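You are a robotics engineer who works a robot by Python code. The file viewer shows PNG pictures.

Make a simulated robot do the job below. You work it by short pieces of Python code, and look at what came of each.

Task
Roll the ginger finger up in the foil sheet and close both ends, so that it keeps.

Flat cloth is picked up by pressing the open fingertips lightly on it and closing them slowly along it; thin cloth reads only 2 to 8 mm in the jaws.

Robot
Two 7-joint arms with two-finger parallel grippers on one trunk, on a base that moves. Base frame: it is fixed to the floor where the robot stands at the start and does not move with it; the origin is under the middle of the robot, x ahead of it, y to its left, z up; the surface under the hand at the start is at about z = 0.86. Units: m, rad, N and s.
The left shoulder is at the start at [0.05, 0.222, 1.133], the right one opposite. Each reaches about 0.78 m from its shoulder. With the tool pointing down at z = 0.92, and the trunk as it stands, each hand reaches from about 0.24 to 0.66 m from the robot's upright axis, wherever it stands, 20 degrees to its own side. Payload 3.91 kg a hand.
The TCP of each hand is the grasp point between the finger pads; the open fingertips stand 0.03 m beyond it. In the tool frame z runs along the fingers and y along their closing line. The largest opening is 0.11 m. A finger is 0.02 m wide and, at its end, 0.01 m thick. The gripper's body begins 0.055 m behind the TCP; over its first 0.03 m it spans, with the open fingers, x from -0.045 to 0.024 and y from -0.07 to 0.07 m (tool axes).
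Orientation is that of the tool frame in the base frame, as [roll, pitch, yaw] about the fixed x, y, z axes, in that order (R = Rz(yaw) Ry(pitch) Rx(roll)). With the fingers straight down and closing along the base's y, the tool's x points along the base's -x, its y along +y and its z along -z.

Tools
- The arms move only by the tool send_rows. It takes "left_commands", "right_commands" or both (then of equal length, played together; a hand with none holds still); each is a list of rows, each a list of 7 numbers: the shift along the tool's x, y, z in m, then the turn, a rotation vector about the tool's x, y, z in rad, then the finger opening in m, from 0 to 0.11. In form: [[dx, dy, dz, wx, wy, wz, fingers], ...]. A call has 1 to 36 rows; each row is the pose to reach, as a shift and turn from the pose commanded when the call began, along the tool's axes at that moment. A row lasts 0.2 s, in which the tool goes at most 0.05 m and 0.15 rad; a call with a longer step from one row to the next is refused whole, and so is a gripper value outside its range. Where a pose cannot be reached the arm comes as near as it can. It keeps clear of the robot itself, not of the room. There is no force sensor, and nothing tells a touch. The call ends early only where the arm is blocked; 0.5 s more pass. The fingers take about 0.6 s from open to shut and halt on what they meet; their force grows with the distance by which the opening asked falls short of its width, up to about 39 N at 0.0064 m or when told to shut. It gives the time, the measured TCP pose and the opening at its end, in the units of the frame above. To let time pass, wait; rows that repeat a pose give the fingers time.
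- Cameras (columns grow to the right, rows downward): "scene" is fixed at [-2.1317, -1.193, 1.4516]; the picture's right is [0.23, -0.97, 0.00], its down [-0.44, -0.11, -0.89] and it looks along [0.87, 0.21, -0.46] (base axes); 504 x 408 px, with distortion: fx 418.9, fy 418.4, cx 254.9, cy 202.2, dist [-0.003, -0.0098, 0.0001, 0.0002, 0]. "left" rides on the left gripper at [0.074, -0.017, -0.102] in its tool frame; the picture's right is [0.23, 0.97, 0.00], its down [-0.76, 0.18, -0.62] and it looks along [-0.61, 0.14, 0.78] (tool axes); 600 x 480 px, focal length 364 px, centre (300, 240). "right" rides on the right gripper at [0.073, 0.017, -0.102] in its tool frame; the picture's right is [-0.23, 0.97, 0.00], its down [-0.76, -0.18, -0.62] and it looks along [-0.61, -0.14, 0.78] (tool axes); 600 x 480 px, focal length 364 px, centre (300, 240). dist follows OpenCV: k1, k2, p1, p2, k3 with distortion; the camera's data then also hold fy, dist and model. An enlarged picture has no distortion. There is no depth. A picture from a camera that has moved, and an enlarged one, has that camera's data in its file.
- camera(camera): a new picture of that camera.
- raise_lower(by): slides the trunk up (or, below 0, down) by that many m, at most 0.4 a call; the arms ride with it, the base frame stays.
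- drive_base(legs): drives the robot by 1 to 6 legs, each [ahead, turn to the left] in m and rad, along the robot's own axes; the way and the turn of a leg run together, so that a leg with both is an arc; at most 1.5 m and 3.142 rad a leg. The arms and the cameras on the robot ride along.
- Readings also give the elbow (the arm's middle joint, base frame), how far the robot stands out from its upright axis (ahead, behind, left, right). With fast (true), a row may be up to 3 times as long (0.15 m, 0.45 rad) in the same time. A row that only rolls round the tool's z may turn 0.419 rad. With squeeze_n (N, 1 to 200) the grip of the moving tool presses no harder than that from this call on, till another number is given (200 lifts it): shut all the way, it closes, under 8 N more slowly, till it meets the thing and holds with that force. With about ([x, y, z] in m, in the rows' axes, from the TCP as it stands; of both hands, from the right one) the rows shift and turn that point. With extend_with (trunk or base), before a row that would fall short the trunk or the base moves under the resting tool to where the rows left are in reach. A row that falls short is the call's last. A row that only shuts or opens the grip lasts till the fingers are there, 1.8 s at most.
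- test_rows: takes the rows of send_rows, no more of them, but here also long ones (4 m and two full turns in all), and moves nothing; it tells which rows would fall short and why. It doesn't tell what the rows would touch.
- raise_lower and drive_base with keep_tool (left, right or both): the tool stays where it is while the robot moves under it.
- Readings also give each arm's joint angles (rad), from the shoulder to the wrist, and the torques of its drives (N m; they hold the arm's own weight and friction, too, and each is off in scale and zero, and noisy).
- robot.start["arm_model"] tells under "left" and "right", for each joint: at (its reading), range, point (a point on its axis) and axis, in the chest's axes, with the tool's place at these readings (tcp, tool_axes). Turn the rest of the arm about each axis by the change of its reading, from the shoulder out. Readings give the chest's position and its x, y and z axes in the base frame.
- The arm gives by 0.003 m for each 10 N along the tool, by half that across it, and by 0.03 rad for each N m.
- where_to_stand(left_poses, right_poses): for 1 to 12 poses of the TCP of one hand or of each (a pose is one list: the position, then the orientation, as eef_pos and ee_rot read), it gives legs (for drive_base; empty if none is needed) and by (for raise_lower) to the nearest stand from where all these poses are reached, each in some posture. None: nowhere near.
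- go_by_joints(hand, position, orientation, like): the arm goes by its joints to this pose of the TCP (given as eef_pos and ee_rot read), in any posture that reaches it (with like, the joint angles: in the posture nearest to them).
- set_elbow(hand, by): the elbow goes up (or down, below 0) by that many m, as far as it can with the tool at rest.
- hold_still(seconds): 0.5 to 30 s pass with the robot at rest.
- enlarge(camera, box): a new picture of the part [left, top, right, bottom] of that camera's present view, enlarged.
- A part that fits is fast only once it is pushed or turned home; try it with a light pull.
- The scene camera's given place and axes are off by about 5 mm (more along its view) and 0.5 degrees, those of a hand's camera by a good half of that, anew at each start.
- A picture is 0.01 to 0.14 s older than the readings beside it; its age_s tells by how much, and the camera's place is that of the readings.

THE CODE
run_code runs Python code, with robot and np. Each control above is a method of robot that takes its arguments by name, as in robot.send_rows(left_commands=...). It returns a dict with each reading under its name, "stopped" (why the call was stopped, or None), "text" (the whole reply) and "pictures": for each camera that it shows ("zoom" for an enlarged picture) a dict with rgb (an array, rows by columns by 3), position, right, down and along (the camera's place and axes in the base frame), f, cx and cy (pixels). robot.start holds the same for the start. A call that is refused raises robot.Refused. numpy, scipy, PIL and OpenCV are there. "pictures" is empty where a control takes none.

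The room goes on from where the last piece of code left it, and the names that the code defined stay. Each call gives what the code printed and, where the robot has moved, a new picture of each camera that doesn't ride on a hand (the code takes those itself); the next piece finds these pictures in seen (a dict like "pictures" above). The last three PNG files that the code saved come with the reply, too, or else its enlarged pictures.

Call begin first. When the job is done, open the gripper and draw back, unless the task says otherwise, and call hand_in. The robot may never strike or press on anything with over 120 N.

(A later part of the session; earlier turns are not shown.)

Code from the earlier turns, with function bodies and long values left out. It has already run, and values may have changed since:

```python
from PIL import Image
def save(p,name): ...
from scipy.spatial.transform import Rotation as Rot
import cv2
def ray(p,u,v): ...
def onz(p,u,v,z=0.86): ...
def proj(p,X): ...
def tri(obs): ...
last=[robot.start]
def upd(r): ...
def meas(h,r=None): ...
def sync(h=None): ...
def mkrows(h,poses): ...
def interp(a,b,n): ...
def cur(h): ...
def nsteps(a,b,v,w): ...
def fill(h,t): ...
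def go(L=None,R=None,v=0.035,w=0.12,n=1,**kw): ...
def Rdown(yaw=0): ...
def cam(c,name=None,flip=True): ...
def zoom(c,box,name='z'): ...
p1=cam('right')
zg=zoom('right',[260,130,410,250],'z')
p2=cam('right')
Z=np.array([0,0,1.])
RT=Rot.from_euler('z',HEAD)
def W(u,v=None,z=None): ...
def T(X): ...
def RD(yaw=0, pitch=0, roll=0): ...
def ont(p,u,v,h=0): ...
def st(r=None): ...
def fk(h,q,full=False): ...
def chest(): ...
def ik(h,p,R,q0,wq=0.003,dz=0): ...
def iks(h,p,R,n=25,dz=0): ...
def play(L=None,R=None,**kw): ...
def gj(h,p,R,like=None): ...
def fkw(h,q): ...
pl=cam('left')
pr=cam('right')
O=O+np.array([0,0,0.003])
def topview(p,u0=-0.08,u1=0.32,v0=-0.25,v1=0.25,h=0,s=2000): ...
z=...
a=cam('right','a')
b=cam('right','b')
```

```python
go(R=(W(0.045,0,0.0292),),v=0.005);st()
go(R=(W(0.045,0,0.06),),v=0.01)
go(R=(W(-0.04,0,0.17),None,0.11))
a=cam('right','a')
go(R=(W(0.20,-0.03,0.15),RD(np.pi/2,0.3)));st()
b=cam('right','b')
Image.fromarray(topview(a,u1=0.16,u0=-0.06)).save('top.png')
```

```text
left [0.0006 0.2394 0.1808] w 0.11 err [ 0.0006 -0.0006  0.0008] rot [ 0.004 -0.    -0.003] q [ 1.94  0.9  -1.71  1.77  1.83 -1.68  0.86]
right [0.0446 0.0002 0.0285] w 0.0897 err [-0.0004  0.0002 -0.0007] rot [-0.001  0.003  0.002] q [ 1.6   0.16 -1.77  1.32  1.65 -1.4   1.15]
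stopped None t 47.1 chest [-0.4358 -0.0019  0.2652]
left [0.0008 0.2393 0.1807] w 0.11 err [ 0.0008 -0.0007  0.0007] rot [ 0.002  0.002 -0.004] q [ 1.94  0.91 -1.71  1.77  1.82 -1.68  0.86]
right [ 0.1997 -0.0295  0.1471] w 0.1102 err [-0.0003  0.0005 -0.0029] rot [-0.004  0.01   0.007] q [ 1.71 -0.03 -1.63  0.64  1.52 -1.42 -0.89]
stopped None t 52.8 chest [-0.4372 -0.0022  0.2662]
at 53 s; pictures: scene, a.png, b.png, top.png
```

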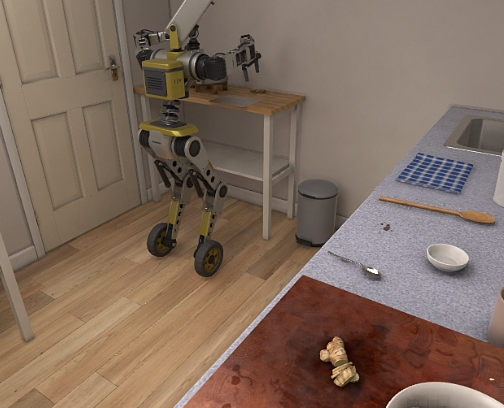

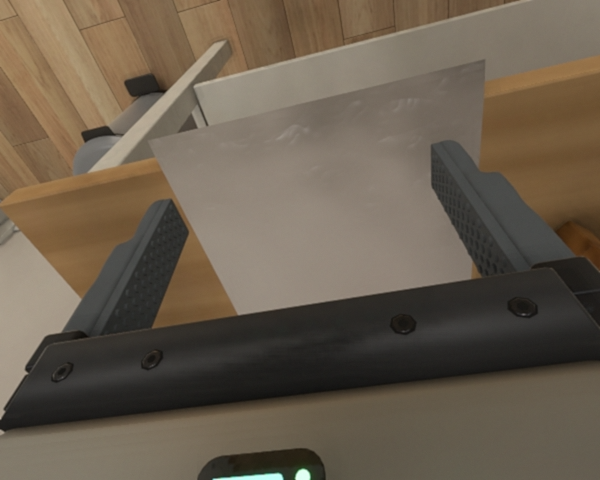

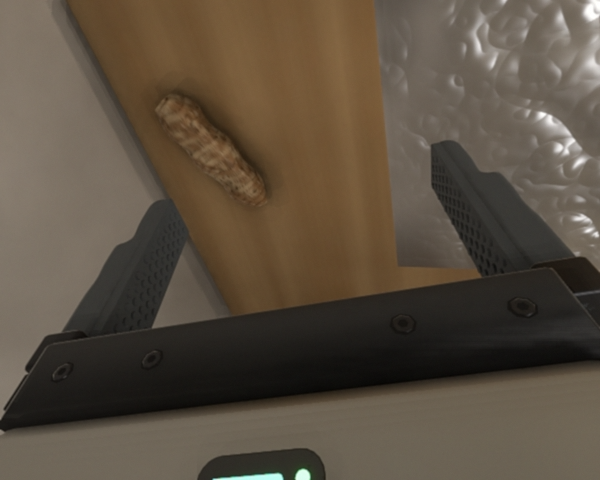

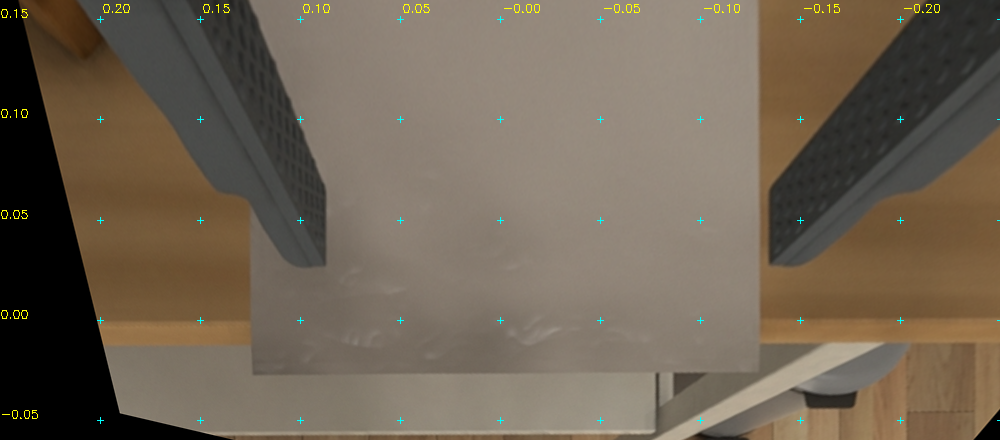

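```python
zb=zoom('right',[120,70,320,230],'z')
for uv in [(68,0),(160,185),(232,315),(55,0),(145,180)]: print(uv,ont(b,*uv))
print(T(tri([(b,163,105),(zg,160,415)])[0]),tri([(b,163,105),(zg,160,415)])[1]); print(T(tri([(b,263,203),(zg,452,190)])[0]))
Image.fromarray(np.vstack([topview(b,u1=0.42,u0=0.26,v0=-0.15,v1=0.07,h=0.013,s=3000),topview(p1,u1=0.42,u0=0.26,v0=-0.15,v1=0.07,h=0.013,s=3000)])).save('top.png')
zoom('scene',[215,70,315,130],'z2')
```

```text
(68, 0) [ 0.3946 -0.1108  0.    ]
(160, 185) [0.4001 0.0376 0.    ]
(232, 315) [0.3958 0.2287 0.    ]
(55, 0) [ 0.4056 -0.1129  0.    ]
(145, 180) [0.4143 0.0314 0.    ]
[ 0.3318 -0.0432  0.0351] [array([-5.6,  0.8]), array([ -0. , -12.7])]
[0.2885 0.047  0.0213]
at 53 s; pictures: z.png, top.png, z2.png
```

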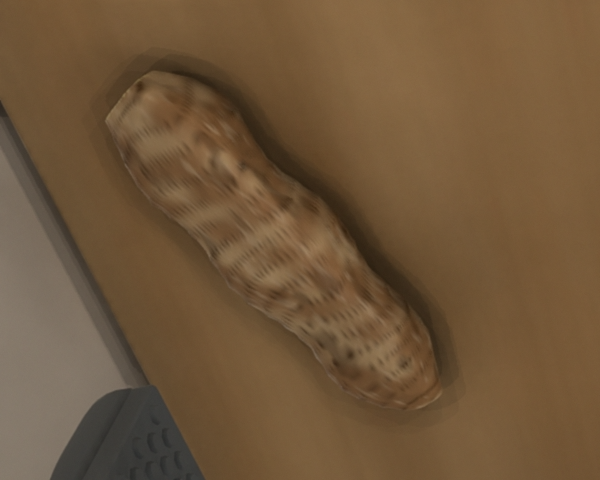

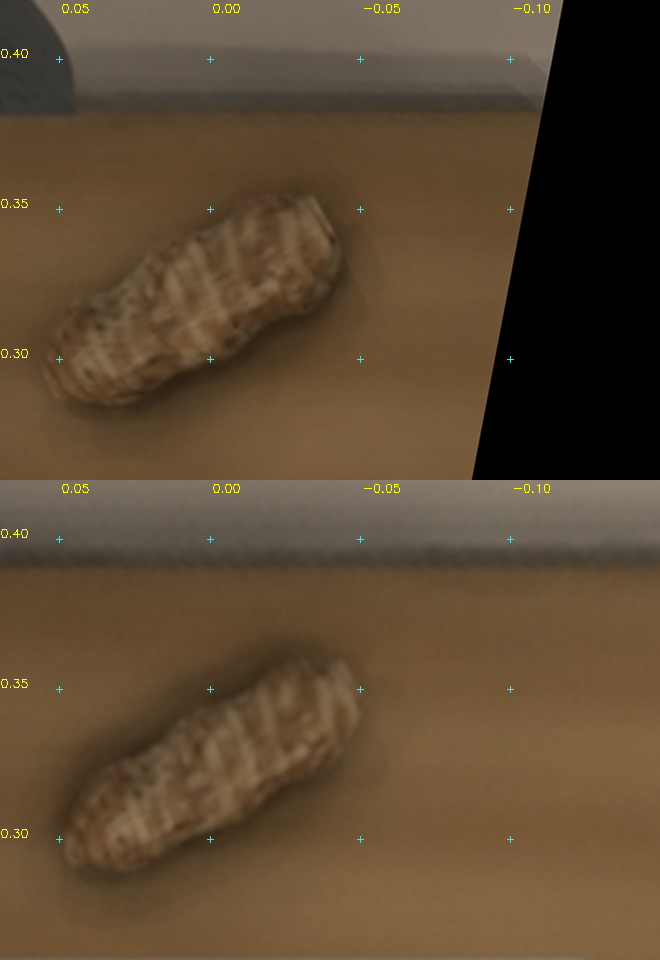

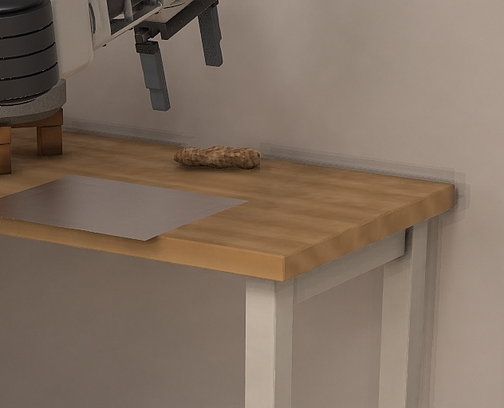

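```python
go(L=(W(-0.08,0.24,0.24),RD()),R=(W(0.08,-0.05,0.17),RD(np.pi/2,0.1)))
r=upd(robot.drive_base(legs=[[0.165,0]]));sync();st()
ga=np.radians(28)
Rg=RT*Rot.from_euler('z',ga)*Rot.from_euler('y',-0.15)*Rdown(np.pi/2)
tz=Rg.apply([0,0,1])
tip=W(0.322,0.003,0.0065)
go(R=(tip-tz*0.10,Rg,0.05));st()
a=cam('right','a')
Image.fromarray(topview(a,u1=0.42,u0=0.26,v0=-0.15,v1=0.1,h=0.014,s=3000)).save('top.png')
```

```text
left [0.0879 0.2402 0.2376] w 0.11 err [0. 0. 0.] rot [0. 0. 0.] q [ 2.1   1.03 -1.62  2.01  2.   -1.82  1.02]
right [ 0.2474 -0.0514  0.1693] w 0.1102 err [0. 0. 0.] rot [0. 0. 0.] q [ 1.8   0.29 -1.62  1.32  1.7  -1.6  -0.55]
stopped None t 55.5 chest [-0.2688 -0.0001  0.2673]
left [0.0856 0.2406 0.2396] w 0.11 err [-0.0023  0.0005  0.002 ] rot [-0.    -0.004  0.001] q [ 2.1   1.03 -1.62  2.01  2.   -1.82  1.02]
right [ 0.3074 -0.0048  0.1046] w 0.05 err [-0.0014 -0.0008 -0.0008] rot [-0.001  0.001 -0.004] q [ 1.64  0.06 -1.62  0.92  1.6  -1.44 -1.2 ]
stopped None t 56.9 chest [-0.27   -0.0013  0.2677]
at 57 s; pictures: scene, a.png, top.png
```

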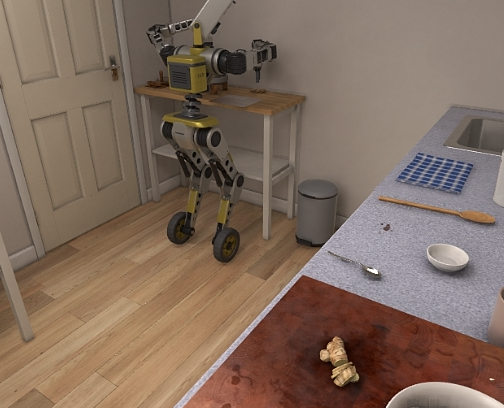

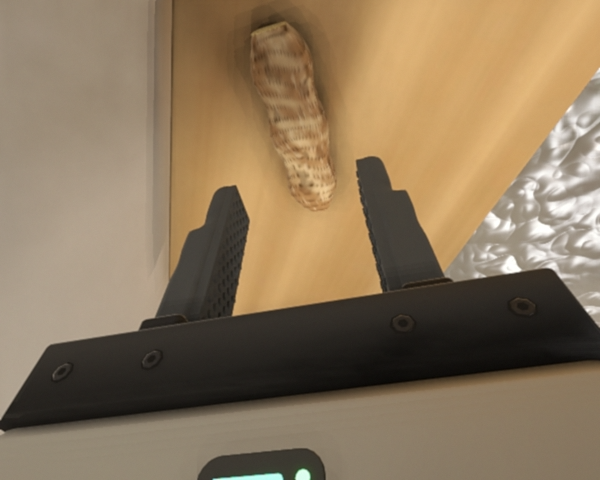

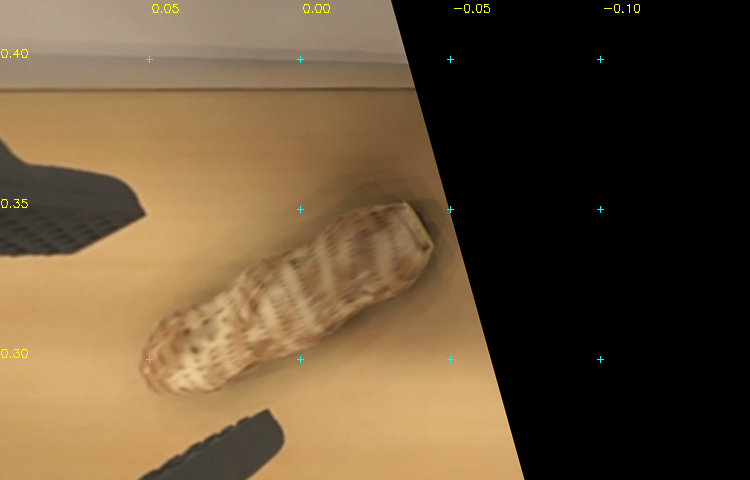

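```python
tip=W(0.321,0.004,0.007)
go(R=(tip-tz*0.045,),v=0.02);go(R=(tip-tz*0.03,),v=0.008);st()
go(R=(None,None,0.0),squeeze_n=15);st()
a=cam('right','a')
go(R=(tip-tz*0.10,),v=0.015);st()
b=cam('right','b')
```

```text
left [0.0833 0.2406 0.2391] w 0.11 err [-0.0046  0.0004  0.0015] rot [-0.002 -0.007  0.   ] q [ 2.1   1.03 -1.62  2.01  2.   -1.82  1.02]
right [0.3149 0.0016 0.0533] w 0.0497 err [-0.0022 -0.0003  0.0166] rot [0.004 0.006 0.005] q [ 1.56  0.   -1.67  0.8   1.6  -1.35 -1.26]
stopped None t 58.7 chest [-0.2729 -0.0013  0.2663]
left [0.0838 0.2404 0.2393] w 0.11 err [-0.0041  0.0002  0.0017] rot [-0.002 -0.007  0.   ] q [ 2.1   1.03 -1.62  2.01  2.   -1.82  1.02]
right [0.315  0.0013 0.0505] w 0.0 err [-0.0021 -0.0006  0.0138] rot [ 0.004 -0.007  0.002] q [ 1.56  0.01 -1.67  0.82  1.58 -1.34 -1.24]
stopped None t 61.4 chest [-0.2723 -0.0014  0.2658]
left [0.0859 0.24   0.239 ] w 0.11 err [-0.0021 -0.0002  0.0014] rot [-0.001 -0.004  0.002] q [ 2.1   1.03 -1.62  2.01  2.   -1.82  1.02]
right [ 0.3061 -0.0035  0.1066] w 0.0 err [-0.0018 -0.0004  0.0007] rot [-0.003 -0.003  0.002] q [ 1.65  0.06 -1.61  0.92  1.6  -1.45 -1.2 ]
stopped None t 62.9 chest [-0.271 -0.001  0.266]
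at 63 s; pictures: scene, a.png, b.png
```

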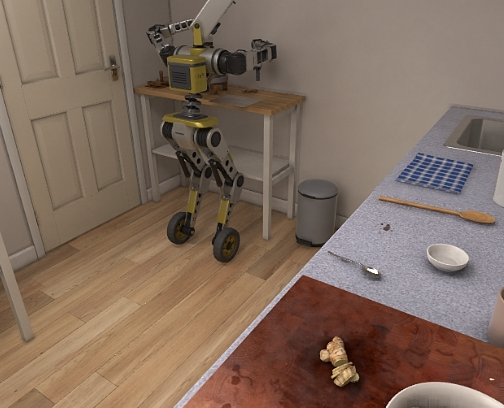

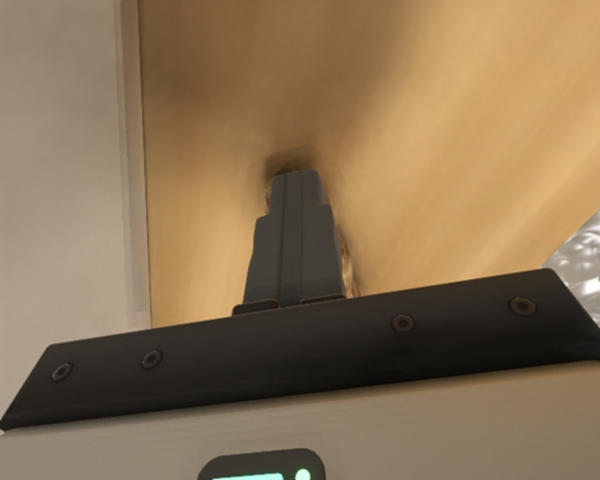

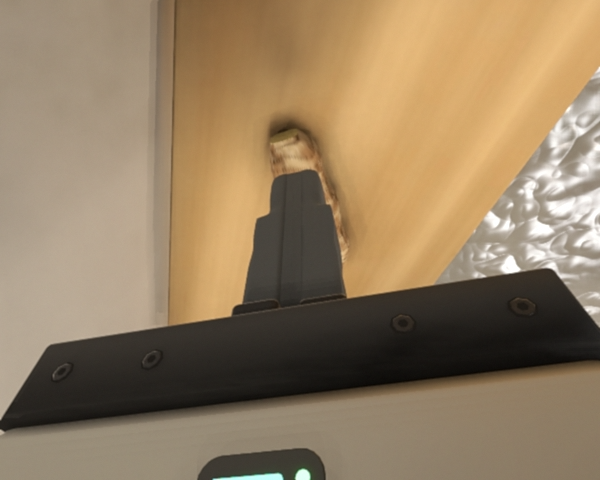

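```python
go(R=(None,None,0.07),n=2)
a=cam('right','a')
Image.fromarray(topview(a,u1=0.42,u0=0.22,v0=-0.1,v1=0.15,h=0.014,s=3000)).save('top.png')
print(last[0]['text'])
zoom('scene',[205,30,305,120],'z2')
```

```text
clock: 63.8
left_eef_pos: [0.3741, -0.2667, 1.0999]
left_ee_rot: [3.14, -0.002, 2.797]
left_width: 0.11
left_joint angles: [2.101, 1.033, -1.621, 2.009, 1.997, -1.819, 1.016]
left_joint torques: [9.24, -2.88, 4.99, -2.2, 0.03, 0.01, 0.03]
left_elbow: [0.3006, 0.0021, 1.2127]
right_eef_pos: [0.4998, -0.57, 0.9671]
right_ee_rot: [-2.99, -0.004, -1.422]
right_width: 0.07
right_joint angles: [1.648, 0.061, -1.614, 0.92, 1.595, -1.447, -1.197]
right_joint torques: [16.86, 0.41, 3.81, -0.43, 0.02, 0.06, -0.11]
right_elbow: [0.2141, -0.6948, 1.1513]
right joints allow a turn about the tool's z of: [4.189, -1.745]
trunk travel left (down, up): [-0.37, 0.112]
robot x, y, heading: [-0.0426, -0.3749, -0.339]
stands out: [0.629, 0.293, 0.53, 0.293]
chest position: [-0.043, -0.3742, 1.127]
chest axes: [[0.9431, -0.3324, 0.0], [0.3324, 0.9431, 0.0], [0.0, 0.0, 1.0]]
at 64 s; pictures: scene, a.png, top.png, z2.png
```

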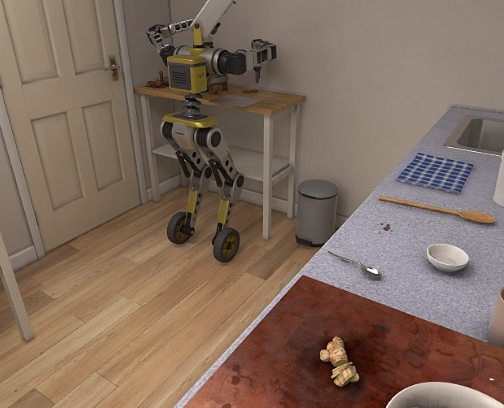

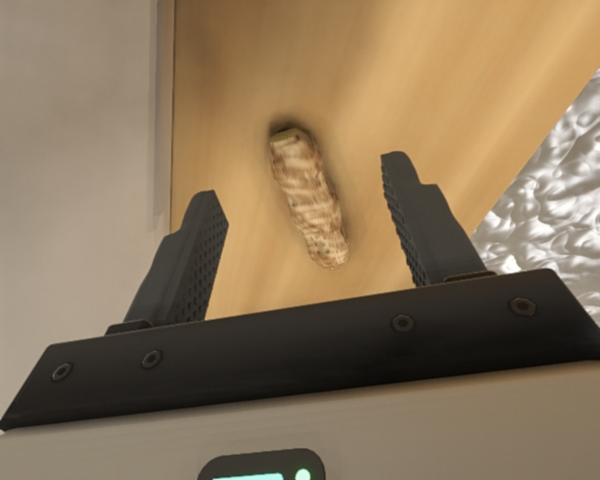

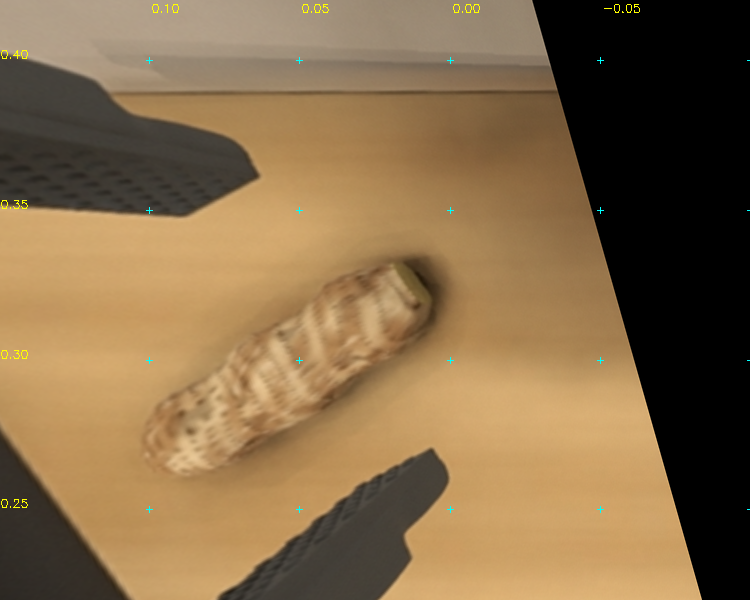

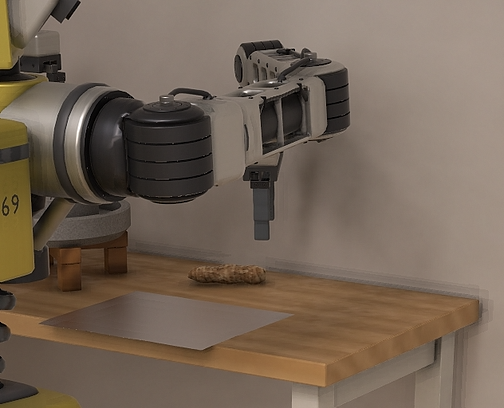

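```python
def down_checked(h,pts,tol=0.004,verbose=True):
    for p in pts:
        r=go(**{h[0].upper():(p,)},v=0.012)
        e=T(meas(h)[0])-T(p)
        if verbose: print(T(p),e,np.round(r[h+'_joint torques'][:4],1),T(r['chest position'])[0].round(4))
        if np.abs(e).max()>tol: return False
    return True
ga=np.radians(29)
Rg=RT*Rot.from_euler('z',ga)*Rot.from_euler('y',-0.15)*Rot.from_euler('x',-0.15)*Rdown(np.pi/2)
tz=Rg.apply([0,0,1]);print(RT.inv().apply(tz))
tip=W(0.297,0.054,0.0085)
go(R=(tip-tz*0.10,Rg,0.054));st()
ok=down_checked('right',[tip-tz*d for d in [0.07,0.06,0.052,0.046,0.04,0.035,0.03]]);print(ok)
a=cam('right','a')
```

```text
[ 0.2017 -0.0591 -0.9777]
left [0.0858 0.2402 0.2387] w 0.11 err [-0.0021 -0.      0.0011] rot [-0.001 -0.004  0.002] q [ 2.1   1.03 -1.62  2.01  2.   -1.82  1.02]
right [0.2749 0.0602 0.1072] w 0.054 err [-0.0019  0.0003  0.0009] rot [-0.002 -0.006 -0.002] q [ 1.7  -0.13 -1.72  0.91  1.56 -1.47 -1.02]
stopped None t 64.9 chest [-0.2694 -0.0004  0.267 ]
[0.2829 0.0581 0.0769] [-0.0025 -0.0007  0.001 ] [15.9  0.9  3.4 -0.7] -0.2694
[0.2849 0.0575 0.0672] [-0.0021  0.0017  0.0003] [15.8  0.1  3.5 -0.9] -0.2693
[0.2865 0.0571 0.0593] [-0.0017 -0.0009  0.0012] [15.6  0.1  3.3 -0.6] -0.2694
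[0.2877 0.0567 0.0535] [-0.001  -0.0009  0.0009] [15.6  0.   3.2 -0.9] -0.2694
[0.2889 0.0564 0.0476] [-0.0029 -0.0015  0.0011] [15.5  0.6  3.2 -0.9] -0.2694
[0.2899 0.0561 0.0427] [-0.0013 -0.0017  0.002 ] [15.7  0.7  3.2 -0.4] -0.2694
[0.2909 0.0558 0.0378] [-0.0018 -0.0004  0.0022] [15.9 -0.3  3.1 -0.8] -0.2694
True
at 69 s; pictures: scene, a.png
```

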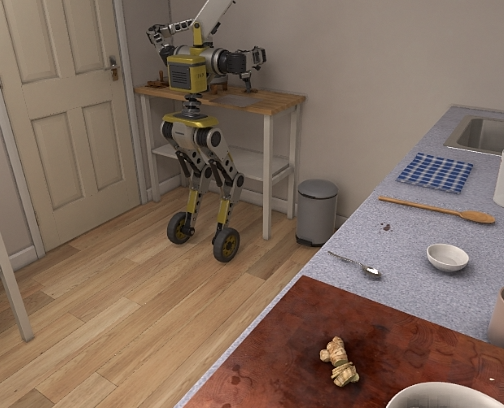

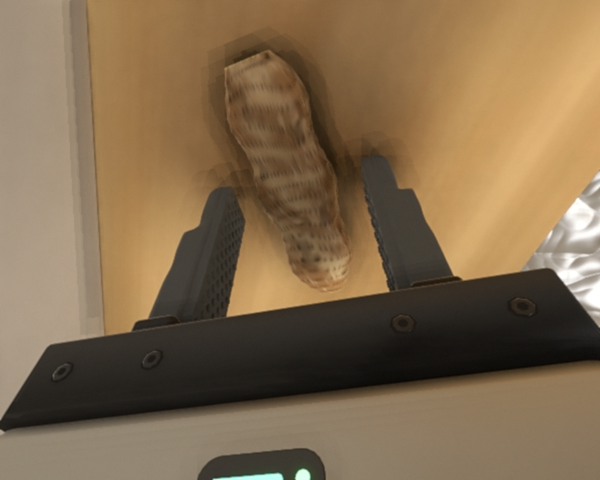

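```python
go(R=(tip-tz*0.028,))
go(R=(None,None,0.0),squeeze_n=12);st()
go(R=(tip-tz*0.03+Z*0.05,),v=0.012);st()
a=cam('right','a')
zoom('scene',[205,50,305,130],'z2')
```

```text
left [0.0858 0.2402 0.2387] w 0.11 err [-0.0021 -0.      0.0011] rot [-0.001 -0.004  0.002] q [ 2.1   1.03 -1.62  2.01  2.   -1.81  1.02]
right [0.2883 0.0548 0.0372] w 0.035 err [-0.0031 -0.0008  0.0013] rot [-0.002 -0.008 -0.002] q [ 1.56 -0.16 -1.75  0.82  1.48 -1.36 -1.06]
stopped None t 71.6 chest [-0.2694 -0.0003  0.267 ]
left [0.0859 0.2401 0.2387] w 0.11 err [-0.002  -0.0001  0.0011] rot [-0.001 -0.004  0.002] q [ 2.1   1.03 -1.62  2.01  2.   -1.81  1.02]
right [0.2894 0.0564 0.0881] w 0.0347 err [-0.0015  0.0006  0.0003] rot [-0.002 -0.008  0.   ] q [ 1.64 -0.14 -1.69  0.83  1.5  -1.45 -1.07]
stopped None t 73.0 chest [-0.2694 -0.0003  0.2669]
at 73 s; pictures: scene, a.png, z2.png
```

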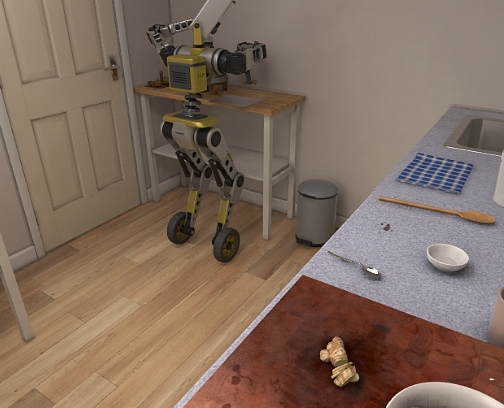

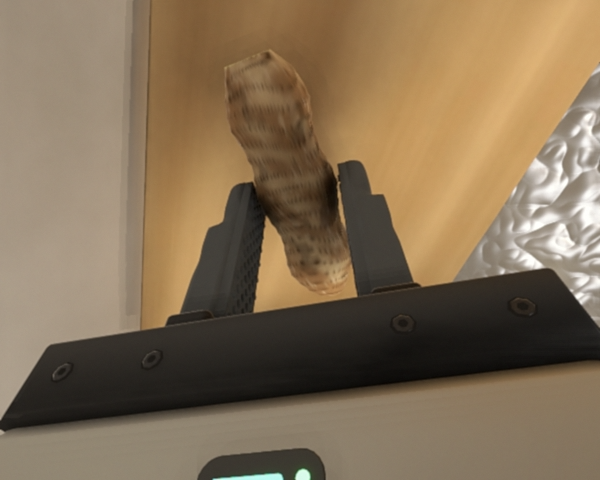

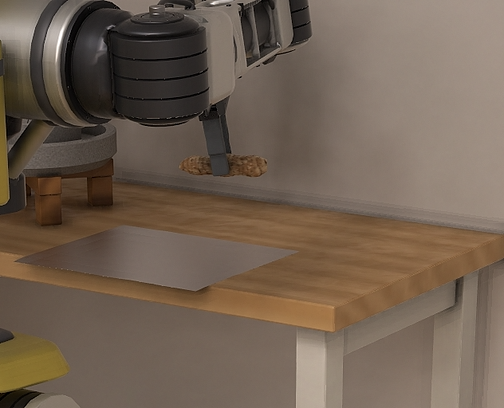

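```python
r=upd(robot.drive_base(legs=[[-0.165,0]]));sync();st()
Rp=RT*Rot.from_euler('y',-0.15)*Rot.from_euler('x',-0.15)*Rdown(np.pi/2)
tz=Rp.apply([0,0,1])
tip=W(0.060,0.0,0.0085)
go(R=(tip-tz*0.028+Z*0.03,Rp),v=0.02);st()
a=cam('right','a')
go(L=(W(0.03,0.17,0.12),RD(-np.pi/2)))
b=cam('left','b')
Image.fromarray(np.vstack([topview(a,u1=0.13,u0=-0.04,v0=-0.16,v1=0.16,h=0.044,s=2500),topview(b,u1=0.13,u0=-0.04,v0=-0.16,v1=0.16,h=0.044,s=2500)])).save('top.png')
```

```text
left [-0.0788  0.2406  0.2383] w 0.11 err [0. 0. 0.] rot [0. 0. 0.] q [ 2.1   1.03 -1.62  2.01  2.   -1.81  1.02]
right [0.1253 0.0558 0.0879] w 0.0347 err [0. 0. 0.] rot [0. 0. 0.] q [ 1.64 -0.14 -1.69  0.83  1.5  -1.46 -1.07]
stopped None t 74.8 chest [-0.4339 -0.0018  0.2677]
left [-0.0792  0.2402  0.2391] w 0.11 err [-0.0004 -0.0004  0.0008] rot [-0.    -0.001  0.   ] q [ 2.1   1.03 -1.62  2.01  2.   -1.82  1.01]
right [0.0544 0.0039 0.0664] w 0.0347 err [-0.0014 -0.0003  0.0005] rot [ 0.001 -0.002 -0.004] q [ 1.66  0.09 -1.74  1.34  1.5  -1.53 -0.3 ]
stopped None t 76.3 chest [-0.434  -0.0014  0.2654]
at 80 s; pictures: scene, a.png, b.png, top.png
```

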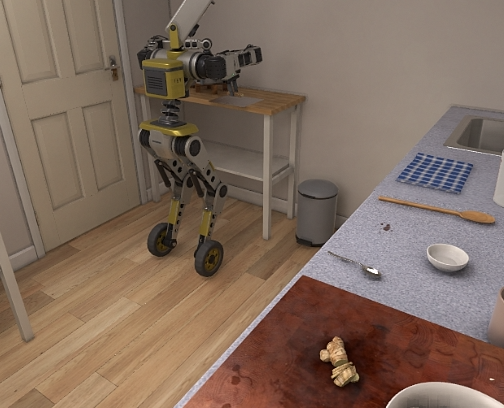

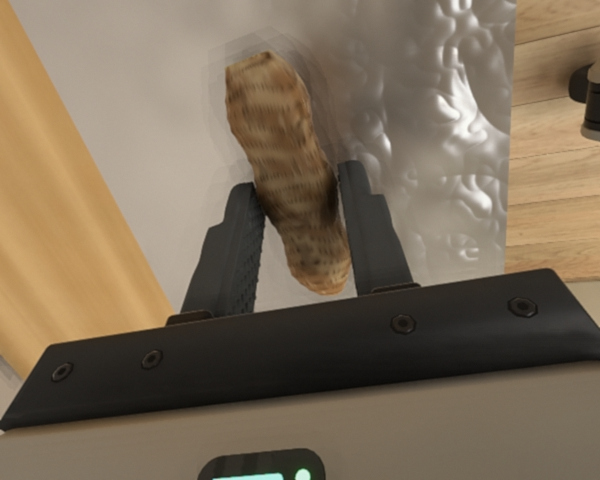

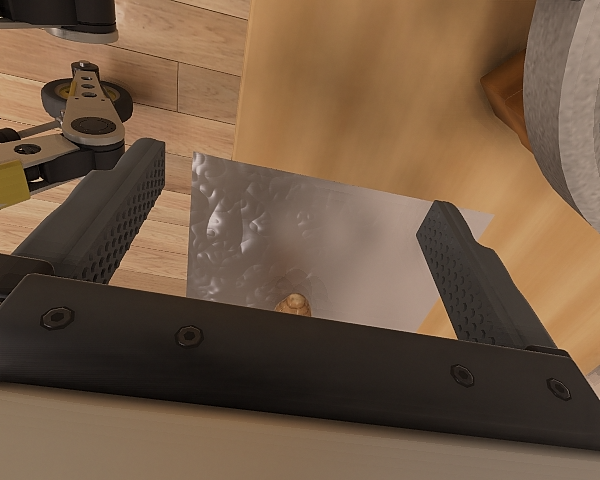

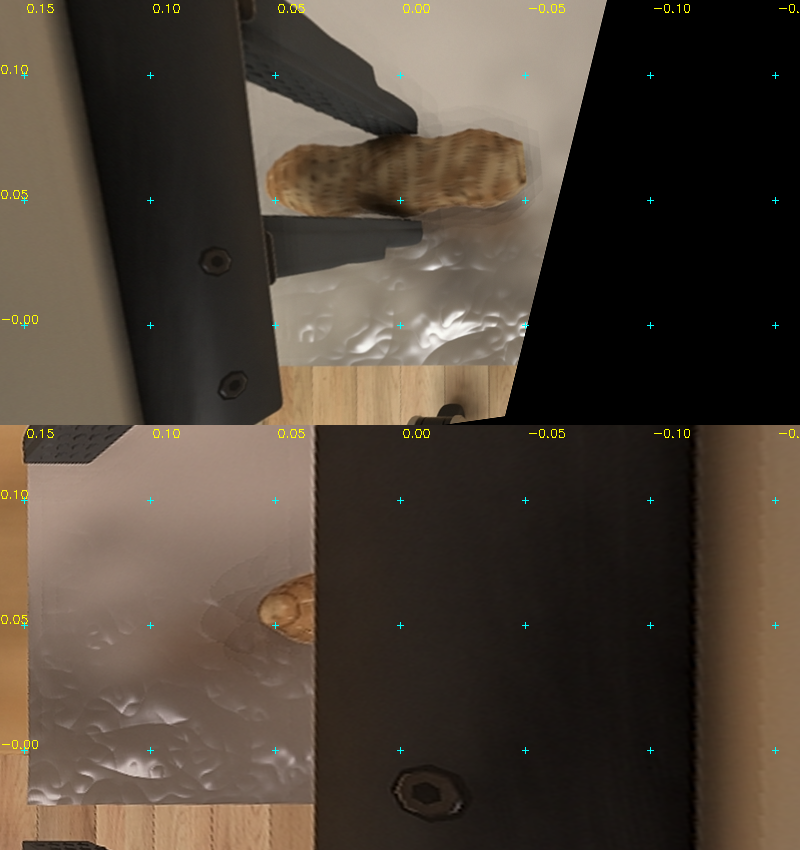

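```python
go(L=(W(0.0,0.22,0.14),))
Rp=RT*Rot.from_euler('z',-0.045)*Rot.from_euler('y',-0.15)*Rot.from_euler('x',-0.15)*Rdown(np.pi/2)
tz=Rp.apply([0,0,1]);tip=W(0.059,-0.003,0.0085)
go(R=(tip-tz*0.028+Z*0.012,Rp),v=0.01)
down_checked('right',[tip-tz*0.028+Z*d for d in [0.006,0.003,0.001]])
go(R=(None,None,0.052),n=4)
go(R=(tip-tz*0.10,),v=0.015)
go(R=(W(0.05,-0.06,0.12),RD(np.pi/2),0.11));st()
a=cam('right','a')
Image.fromarray(topview(a,u1=0.2,u0=-0.04,v0=-0.16,v1=0.16,h=0.014,s=2500)).save('top.png')
```

```text
[0.0551 0.0014 0.0419] [-0.0014 -0.0011  0.0001] [14.8 -0.1  4.6 -0.7] -0.4347
[0.0551 0.0014 0.0389] [-0.0013 -0.001  -0.0004] [15.  -0.   4.7 -0.5] -0.4347
[0.0551 0.0014 0.0369] [-0.0018 -0.0003 -0.0001] [14.6 -0.1  4.4 -0.6] -0.4348
left [-0.0002  0.2198  0.1396] w 0.11 err [-0.0002 -0.0002 -0.0004] rot [-0.001  0.001  0.004] q [ 1.79  0.88 -1.65  1.82  1.73 -1.62 -0.64]
right [ 0.0486 -0.0583  0.1203] w 0.1101 err [-0.0014  0.0017  0.0003] rot [ 0.004 -0.001  0.002] q [ 1.67  0.36 -1.58  1.46  1.67 -1.6  -0.47]
stopped None t 86.4 chest [-0.4345 -0.0008  0.2697]
at 86 s; pictures: scene, a.png, top.png
```

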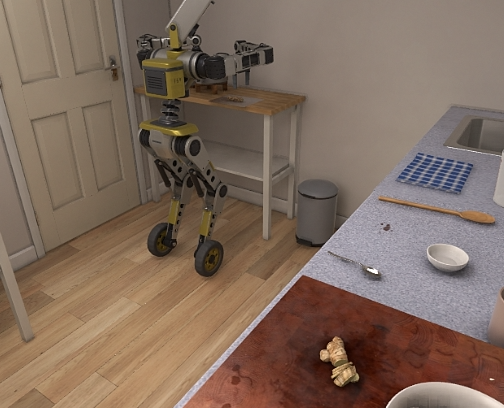

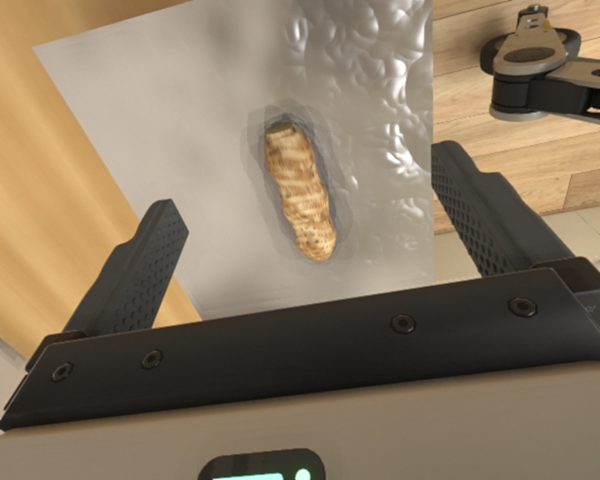

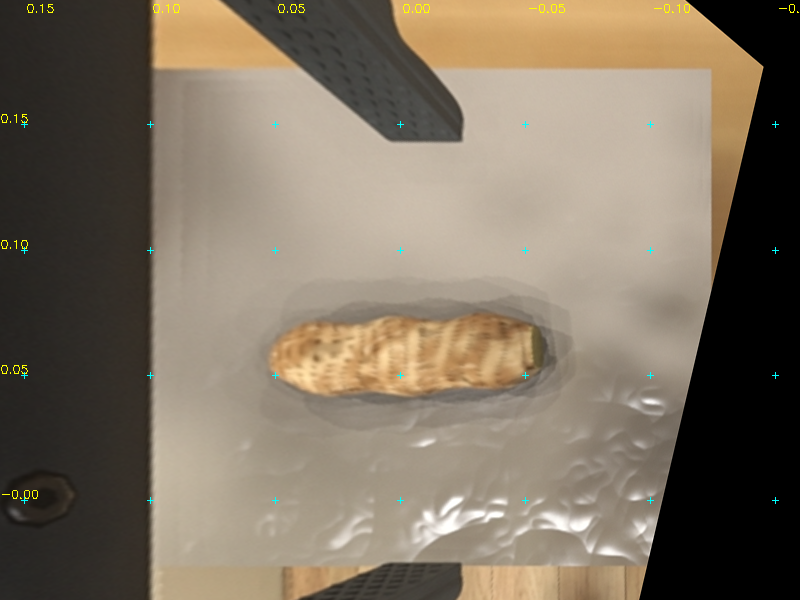

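```python
for h_ in [0.06,0.08,0.10]: print(h_,ont(p2,497,170,h_),ont(p1,530,120,h_),ont(b,522,90,h_))
def invol(phi,L=0.068,c=(0.058,0.0155),rho=0.0158):
    l=L-rho*phi
    return np.array([c[0]-rho*np.sin(phi)-l*np.cos(phi),c[1]-rho*np.cos(phi)+l*np.sin(phi)])
def hp(h,uz,pitch,vv):
    R_=RD(-np.pi/2 if h=='left' else np.pi/2,pitch);return W(uz[0],vv,uz[1])-R_.apply([0,0,0.03]),R_
for dz in [0,0.1]:
  for h,vv in (('right',-0.075),('left',0.075)):
    q=np.array(last[0][h+'_joint angles'])
    for ph,pt in [(90,0),(60,30),(30,50),(0,70),(30,50),(60,30),(90,0),(110,-20),(130,-30)]:
        p,R_=hp(h,invol(np.radians(ph)),np.radians(pt),vv)
        q,e=ik(h,p,R_,q,dz=dz);print(dz,h,ph,pt,q.round(2),round(e,3))
    print()
```

```text
0.06 [0.1878 0.1816 0.06  ] [0.2426 0.181  0.06  ] [0.1173 0.2183 0.06  ]
0.08 [0.1748 0.1723 0.08  ] [0.2326 0.1702 0.08  ] [0.1047 0.2212 0.08  ]
0.1 [0.1619 0.1629 0.1   ] [0.2226 0.1594 0.1   ] [0.0921 0.2242 0.1   ]
0 right 90 0 [ 1.63  0.42 -1.62  1.53  1.62 -1.55 -0.46] 0.0
0 right 60 30 [ 1.57  0.55 -1.67  2.09  1.   -1.48  0.02] 0.0
0 right 30 50 [ 1.46  0.52 -1.86  2.3   0.42 -1.64  0.31] 0.0
0 right 0 70 [ 1.31  0.4  -2.16  2.22 -0.14 -1.84  0.51] 0.0
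0 right 30 50 [ 1.46  0.52 -1.86  2.3   0.42 -1.64  0.31] 0.0
0 right 60 30 [ 1.53  0.56 -1.62  2.09  0.98 -1.52 -0.  ] 0.0
0 right 90 0 [ 1.49  0.41 -1.43  1.53  1.49 -1.68 -0.46] 0.0
0 right 110 -20 [ 1.47  0.2  -1.4   0.98  1.66 -1.89 -0.75] 0.0
0 right 130 -30 [ 1.55 -0.04 -1.69  0.45  1.93 -1.96 -1.05] 0.0

0 left 90 0 [ 1.67  0.41 -1.68  1.52  1.66 -1.51 -0.47] 0.0
0 left 60 30 [ 1.62  0.54 -1.72  2.09  1.02 -1.44  0.04] 0.0
0 left 30 50 [ 1.5   0.5  -1.9   2.29  0.44 -1.61  0.34] 0.0
0 left 0 70 [ 1.34  0.37 -2.19  2.22 -0.12 -1.84  0.54] 0.0
0 left 30 50 [ 1.5   0.5  -1.9   2.29  0.44 -1.62  0.34] 0.0
0 left 60 30 [ 1.57  0.55 -1.66  2.09  1.   -1.48  0.01] 0.0
0 left 90 0 [ 1.52  0.41 -1.47  1.52  1.52 -1.65 -0.47] 0.0
0 left 110 -20 [ 1.49  0.19 -1.43  0.97  1.69 -1.88 -0.76] 0.0
0 left 130 -30 [ 1.55 -0.06 -1.74  0.41  1.96 -1.96 -1.07] 0.0

0.1 right 90 0 [ 1.46  0.4  -1.72  1.48  1.49 -1.38 -0.47] 0.0
0.1 right 60 30 [ 1.35  0.53 -1.78  2.    0.73 -1.37  0.07] 0.0
0.1 right 30 50 [ 1.2   0.49 -1.96  2.1   0.13 -1.53  0.34] 0.0
0.1 right 0 70 [ 1.04  0.38 -2.17  1.92 -0.37 -1.7   0.55] 0.0
0.1 right 30 50 [ 1.21  0.49 -1.97  2.1   0.13 -1.53  0.35] 0.0
0.1 right 60 30 [ 1.33  0.53 -1.76  2.    0.72 -1.38  0.05] 0.0
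0.1 right 90 0 [ 1.31  0.4  -1.5   1.48  1.34 -1.51 -0.49] 0.0
0.1 right 110 -20 [ 1.31  0.16 -1.44  0.89  1.54 -1.74 -0.84] 0.0
0.1 right 130 -30 [ 1.34 -0.18 -1.42  0.14  1.52 -1.85 -1.24] 0.024

0.1 left 90 0 [ 1.49  0.38 -1.76  1.47  1.52 -1.35 -0.47] 0.0
0.1 left 60 30 [ 1.38  0.52 -1.81  1.99  0.74 -1.35  0.08] 0.0
0.1 left 30 50 [ 1.23  0.48 -1.99  2.1   0.14 -1.52  0.36] 0.0
0.1 left 0 70 [ 1.06  0.36 -2.2   1.91 -0.35 -1.7   0.57] 0.0
0.1 left 30 50 [ 1.24  0.48 -2.    2.1   0.15 -1.52  0.37] 0.0
0.1 left 60 30 [ 1.36  0.52 -1.78  1.99  0.73 -1.36  0.06] 0.0
0.1 left 90 0 [ 1.33  0.39 -1.53  1.47  1.36 -1.5  -0.49] 0.0
0.1 left 110 -20 [ 1.32  0.15 -1.46  0.87  1.56 -1.73 -0.85] 0.0
0.1 left 130 -30 [ 1.34 -0.19 -1.43  0.14  1.52 -1.85 -1.24] 0.03
at 86 s; pictures: none, as the robot has not moved
```

```python
def both(uz,pitch,vv,g=None,**kw):
    pl_,Rl=hp('left',uz,pitch,vv);pr_,Rr_=hp('right',uz,pitch,-vv)
    return go(L=(pl_,Rl,g),R=(pr_,Rr_,g),**kw)
both((-0.02,0.09),0,0.13,0.03)
both((-0.05,0.05),np.radians(65),0.13);st()
for vv in [0.10,0.085,0.07]:
    both((-0.05,0.05),np.radians(65),vv);st()
zoom('scene',[150,20,300,140],'z2')
a=cam('right','a');b=cam('left','b')
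```

```text
STOPPED None ['left hand out of reach, approached as far as the arm can: row 8 (row 8: joint 4 at its end (1 is at the shoulder); short by 0.01 m and 0.122 rad)', 'right hand out of reach, approached as far as the arm can: row 8 (row 8: joint 4 at its end (1 is at the shoulder); short by 0.01 m and 0.122 rad)']
left [-0.0583  0.1279  0.0824] w 0.0299 err [0. 0. 0.] rot [0. 0. 0.] q [ 1.66  0.74 -1.91  2.51  0.62 -1.56  0.3 ]
right [-0.0594 -0.1299  0.0799] w 0.0586 err [0. 0. 0.] rot [0. 0. 0.] q [ 1.58  0.74 -1.85  2.51  0.59 -1.61  0.27]
stopped None t 89.8 chest [-0.4341 -0.0015  0.2687]
Traceback (most recent call last):
  File "code26", line 5, in <module>
    both((-0.05,0.05),np.radians(65),0.13);st()
    ~~~~^^^^^^^^^^^^^^^^^^^^^^^^^^^^^^^^^^
  File "code26", line 3, in both
    return go(L=(pl_,Rl,g),R=(pr_,Rr_,g),**kw)
  File "code3", line 51, in go
    return play(P.get('left'),P.get('right'),**kw)
  File "code10", line 13, in play
    print('STOPPED',r['stopped'],bad); sync(); st(); raise RuntimeError('move fell short')
                                                     ^^^^^^^^^^^^^^^^^^^^^^^^^^^^^^^^^^^^^
RuntimeError: move fell short
at 90 s; pictures: scene
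```

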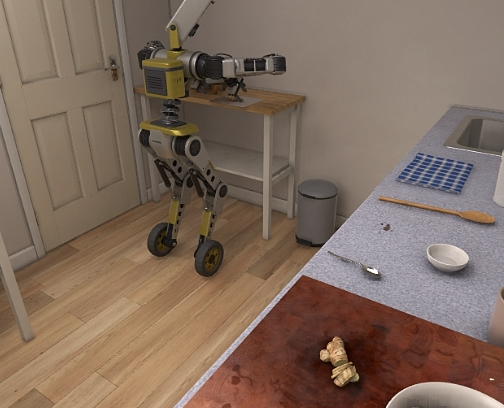

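```python
r=upd(robot.raise_lower(by=0.08,keep_tool='both'));sync();st()
both((-0.045,0.02),np.radians(65),0.13,0.03);st()
for vv in [0.10,0.085,0.07]:
    both((-0.045,0.02),np.radians(65),vv);st()
zoom('scene',[150,20,300,140],'z2')
a=cam('right','a');b=cam('left','b')
```

```text
left [-0.0583  0.1304  0.0807] w 0.0299 err [0. 0. 0.] rot [0. 0. 0.] q [ 1.48  0.69 -2.08  2.4   0.33 -1.5   0.38]
right [-0.0589 -0.1295  0.0798] w 0.0301 err [0. 0. 0.] rot [0. 0. 0.] q [ 1.42  0.7  -2.03  2.39  0.3  -1.54  0.35]
stopped None t 93.3 chest [-0.4347 -0.0027  0.3469]
left [-0.0717  0.1307  0.0348] w 0.0299 err [0.0005 0.0007 0.0021] rot [ 0.002 -0.001  0.002] q [ 1.16  0.6  -2.23  2.25 -0.34 -1.73  0.5 ]
right [-0.073  -0.1316  0.0337] w 0.0301 err [-0.0008 -0.0016  0.001 ] rot [0.003 0.002 0.001] q [ 1.14  0.61 -2.22  2.26 -0.35 -1.74  0.5 ]
stopped None t 94.3 chest [-0.4355 -0.0021  0.3489]
left [-0.0704  0.0999  0.0339] w 0.0299 err [ 0.0018 -0.0001  0.0012] rot [0.002 0.001 0.002] q [ 1.09  0.53 -2.13  2.21 -0.32 -1.77  0.43]
right [-0.0749 -0.0996  0.0343] w 0.0301 err [-0.0027  0.0004  0.0016] rot [ 0.006  0.007 -0.001] q [ 1.07  0.52 -2.12  2.22 -0.32 -1.78  0.43]
stopped None t 95.6 chest [-0.4349 -0.0025  0.3459]
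left [-0.0694  0.0843  0.0344] w 0.0299 err [ 0.0028 -0.0007  0.0017] rot [0.002 0.003 0.007] q [ 1.07  0.48 -2.1   2.19 -0.3  -1.79  0.42]
right [-0.0741 -0.0852  0.0345] w 0.0301 err [-0.0019 -0.0002  0.0018] rot [ 0.001  0.006 -0.001] q [ 1.06  0.47 -2.09  2.19 -0.3  -1.8   0.42]
stopped None t 96.2 chest [-0.435  -0.0025  0.3459]
left [-0.0698  0.0679  0.0343] w 0.0299 err [ 0.0024 -0.0021  0.0016] rot [ 0.    -0.     0.004] q [ 1.05  0.42 -2.07  2.16 -0.28 -1.81  0.4 ]
right [-0.073  -0.0696  0.0352] w 0.0301 err [-0.0008  0.0004  0.0025] rot [ 0.001  0.006 -0.001] q [ 1.04  0.42 -2.06  2.16 -0.28 -1.82  0.4 ]
stopped None t 96.8 chest [-0.435  -0.0025  0.3459]
at 97 s; pictures: scene, z2.png, a.png, b.png
```

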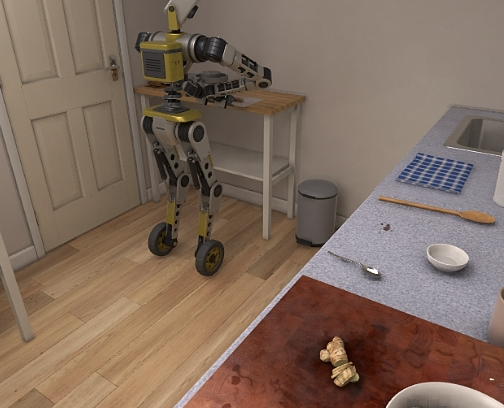

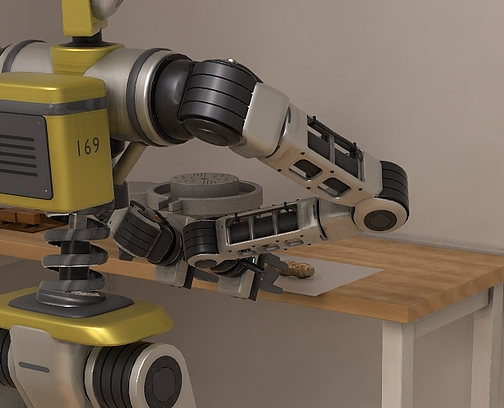

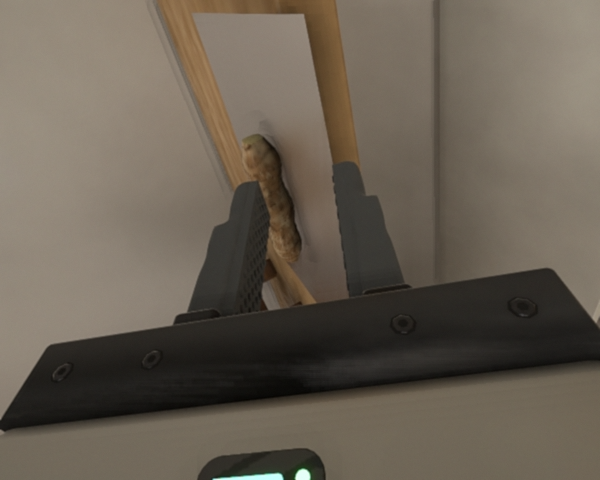

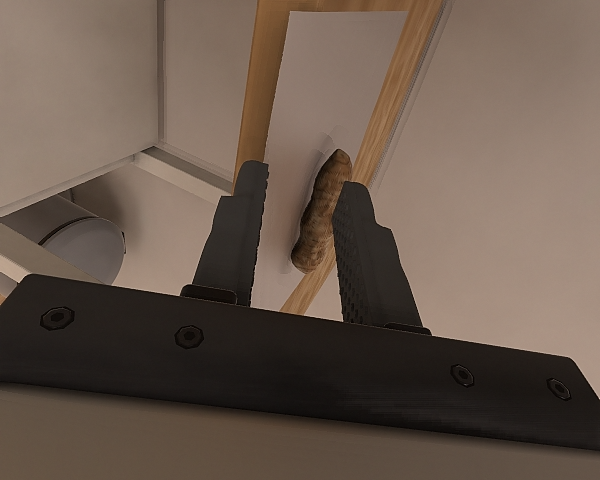

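```python
print(T(last[0]['left_elbow']),T(last[0]['right_elbow']))
P0=np.radians(65);tzz=np.array([np.sin(P0),-np.cos(P0)])
g0=np.array([-0.010,0.001])
both(g0-tzz*0.035,P0,0.07,v=0.01)
both(g0,P0,0.07,v=0.007);st()
a=cam('right','a');b=cam('left','b')
print(ont(a,303,14))
```

```text
[-0.1489  0.3294  0.1982] [-0.1468 -0.3294  0.1977]
left [-0.0363  0.0704  0.0134] w 0.0299 err [ 0.0008  0.0004 -0.0003] rot [ 0.    -0.     0.004] q [ 1.06  0.43 -2.05  2.03 -0.26 -1.67  0.42]
right [-0.0356 -0.0701  0.0139] w 0.0301 err [ 0.0016 -0.0001  0.0002] rot [ 0.003  0.006 -0.001] q [ 1.05  0.43 -2.04  2.03 -0.26 -1.67  0.42]
stopped None t 99.1 chest [-0.435  -0.0025  0.3459]
[-0.0408 -0.1299  0.    ]
at 99 s; pictures: scene, a.png, b.png
```

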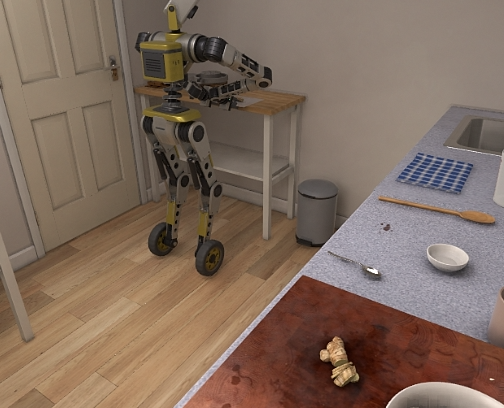

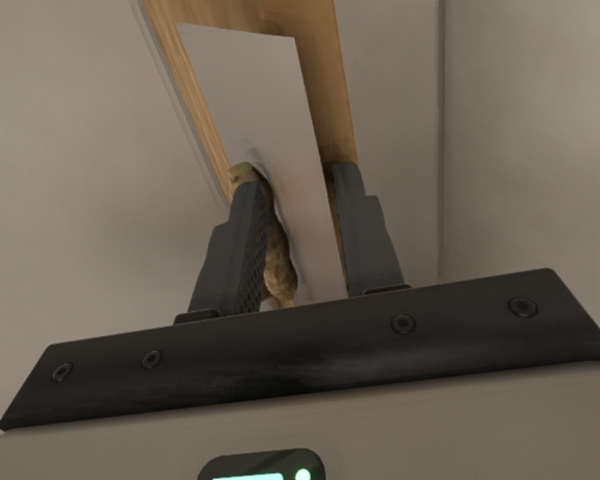

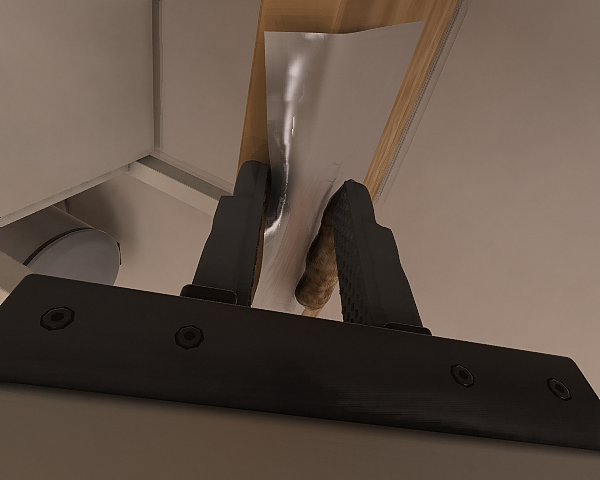

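```python
zl=zoom('left',[170,10,470,310],'zl');zr=zoom('right',[150,10,450,310],'zr');zoom('scene',[205,75,285,125],'z2')
```

```text
at 99 s; pictures: zl.png, zr.png, z2.png
```

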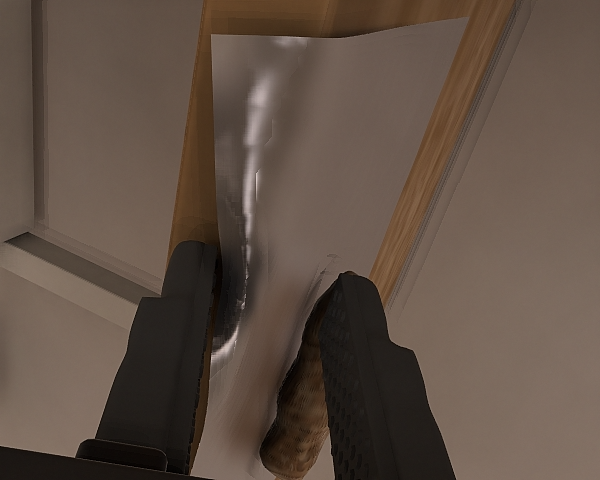

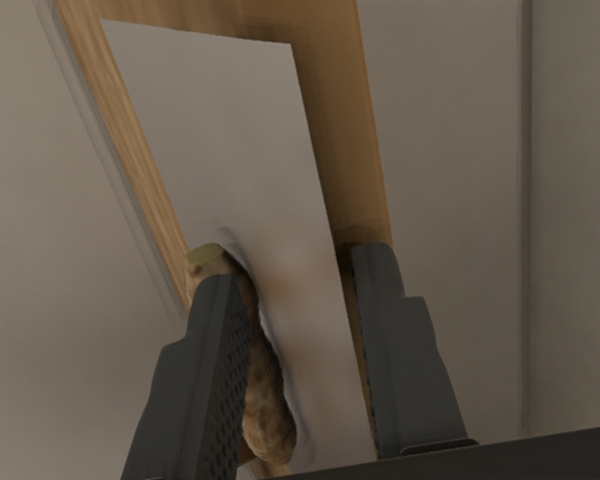

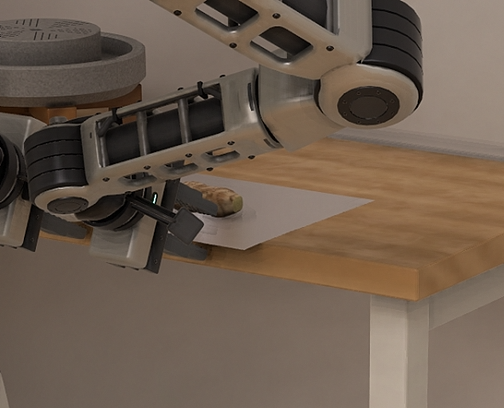

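```python
p_,R_=hp('left',g0-tzz*0.03+[0,-0.004],P0,0.07)
go(L=(p_,R_,0.05),R=(None,None,0.05),v=0.008);st()
zl=zoom('left',[170,10,470,310],'zl')
```

```text
left [-0.0637  0.0698  0.0229] w 0.0501 err [ 0.0007 -0.0002  0.0005] rot [-0.002 -0.     0.002] q [ 1.04  0.43 -2.08  2.11 -0.29 -1.77  0.42]
right [-0.0355 -0.0702  0.0139] w 0.0506 err [ 0.0017 -0.0002  0.0002] rot [ 0.003  0.006 -0.001] q [ 1.05  0.43 -2.04  2.03 -0.26 -1.67  0.42]
stopped None t 100.3 chest [-0.435  -0.0025  0.346 ]
at 100 s; pictures: scene, zl.png
```

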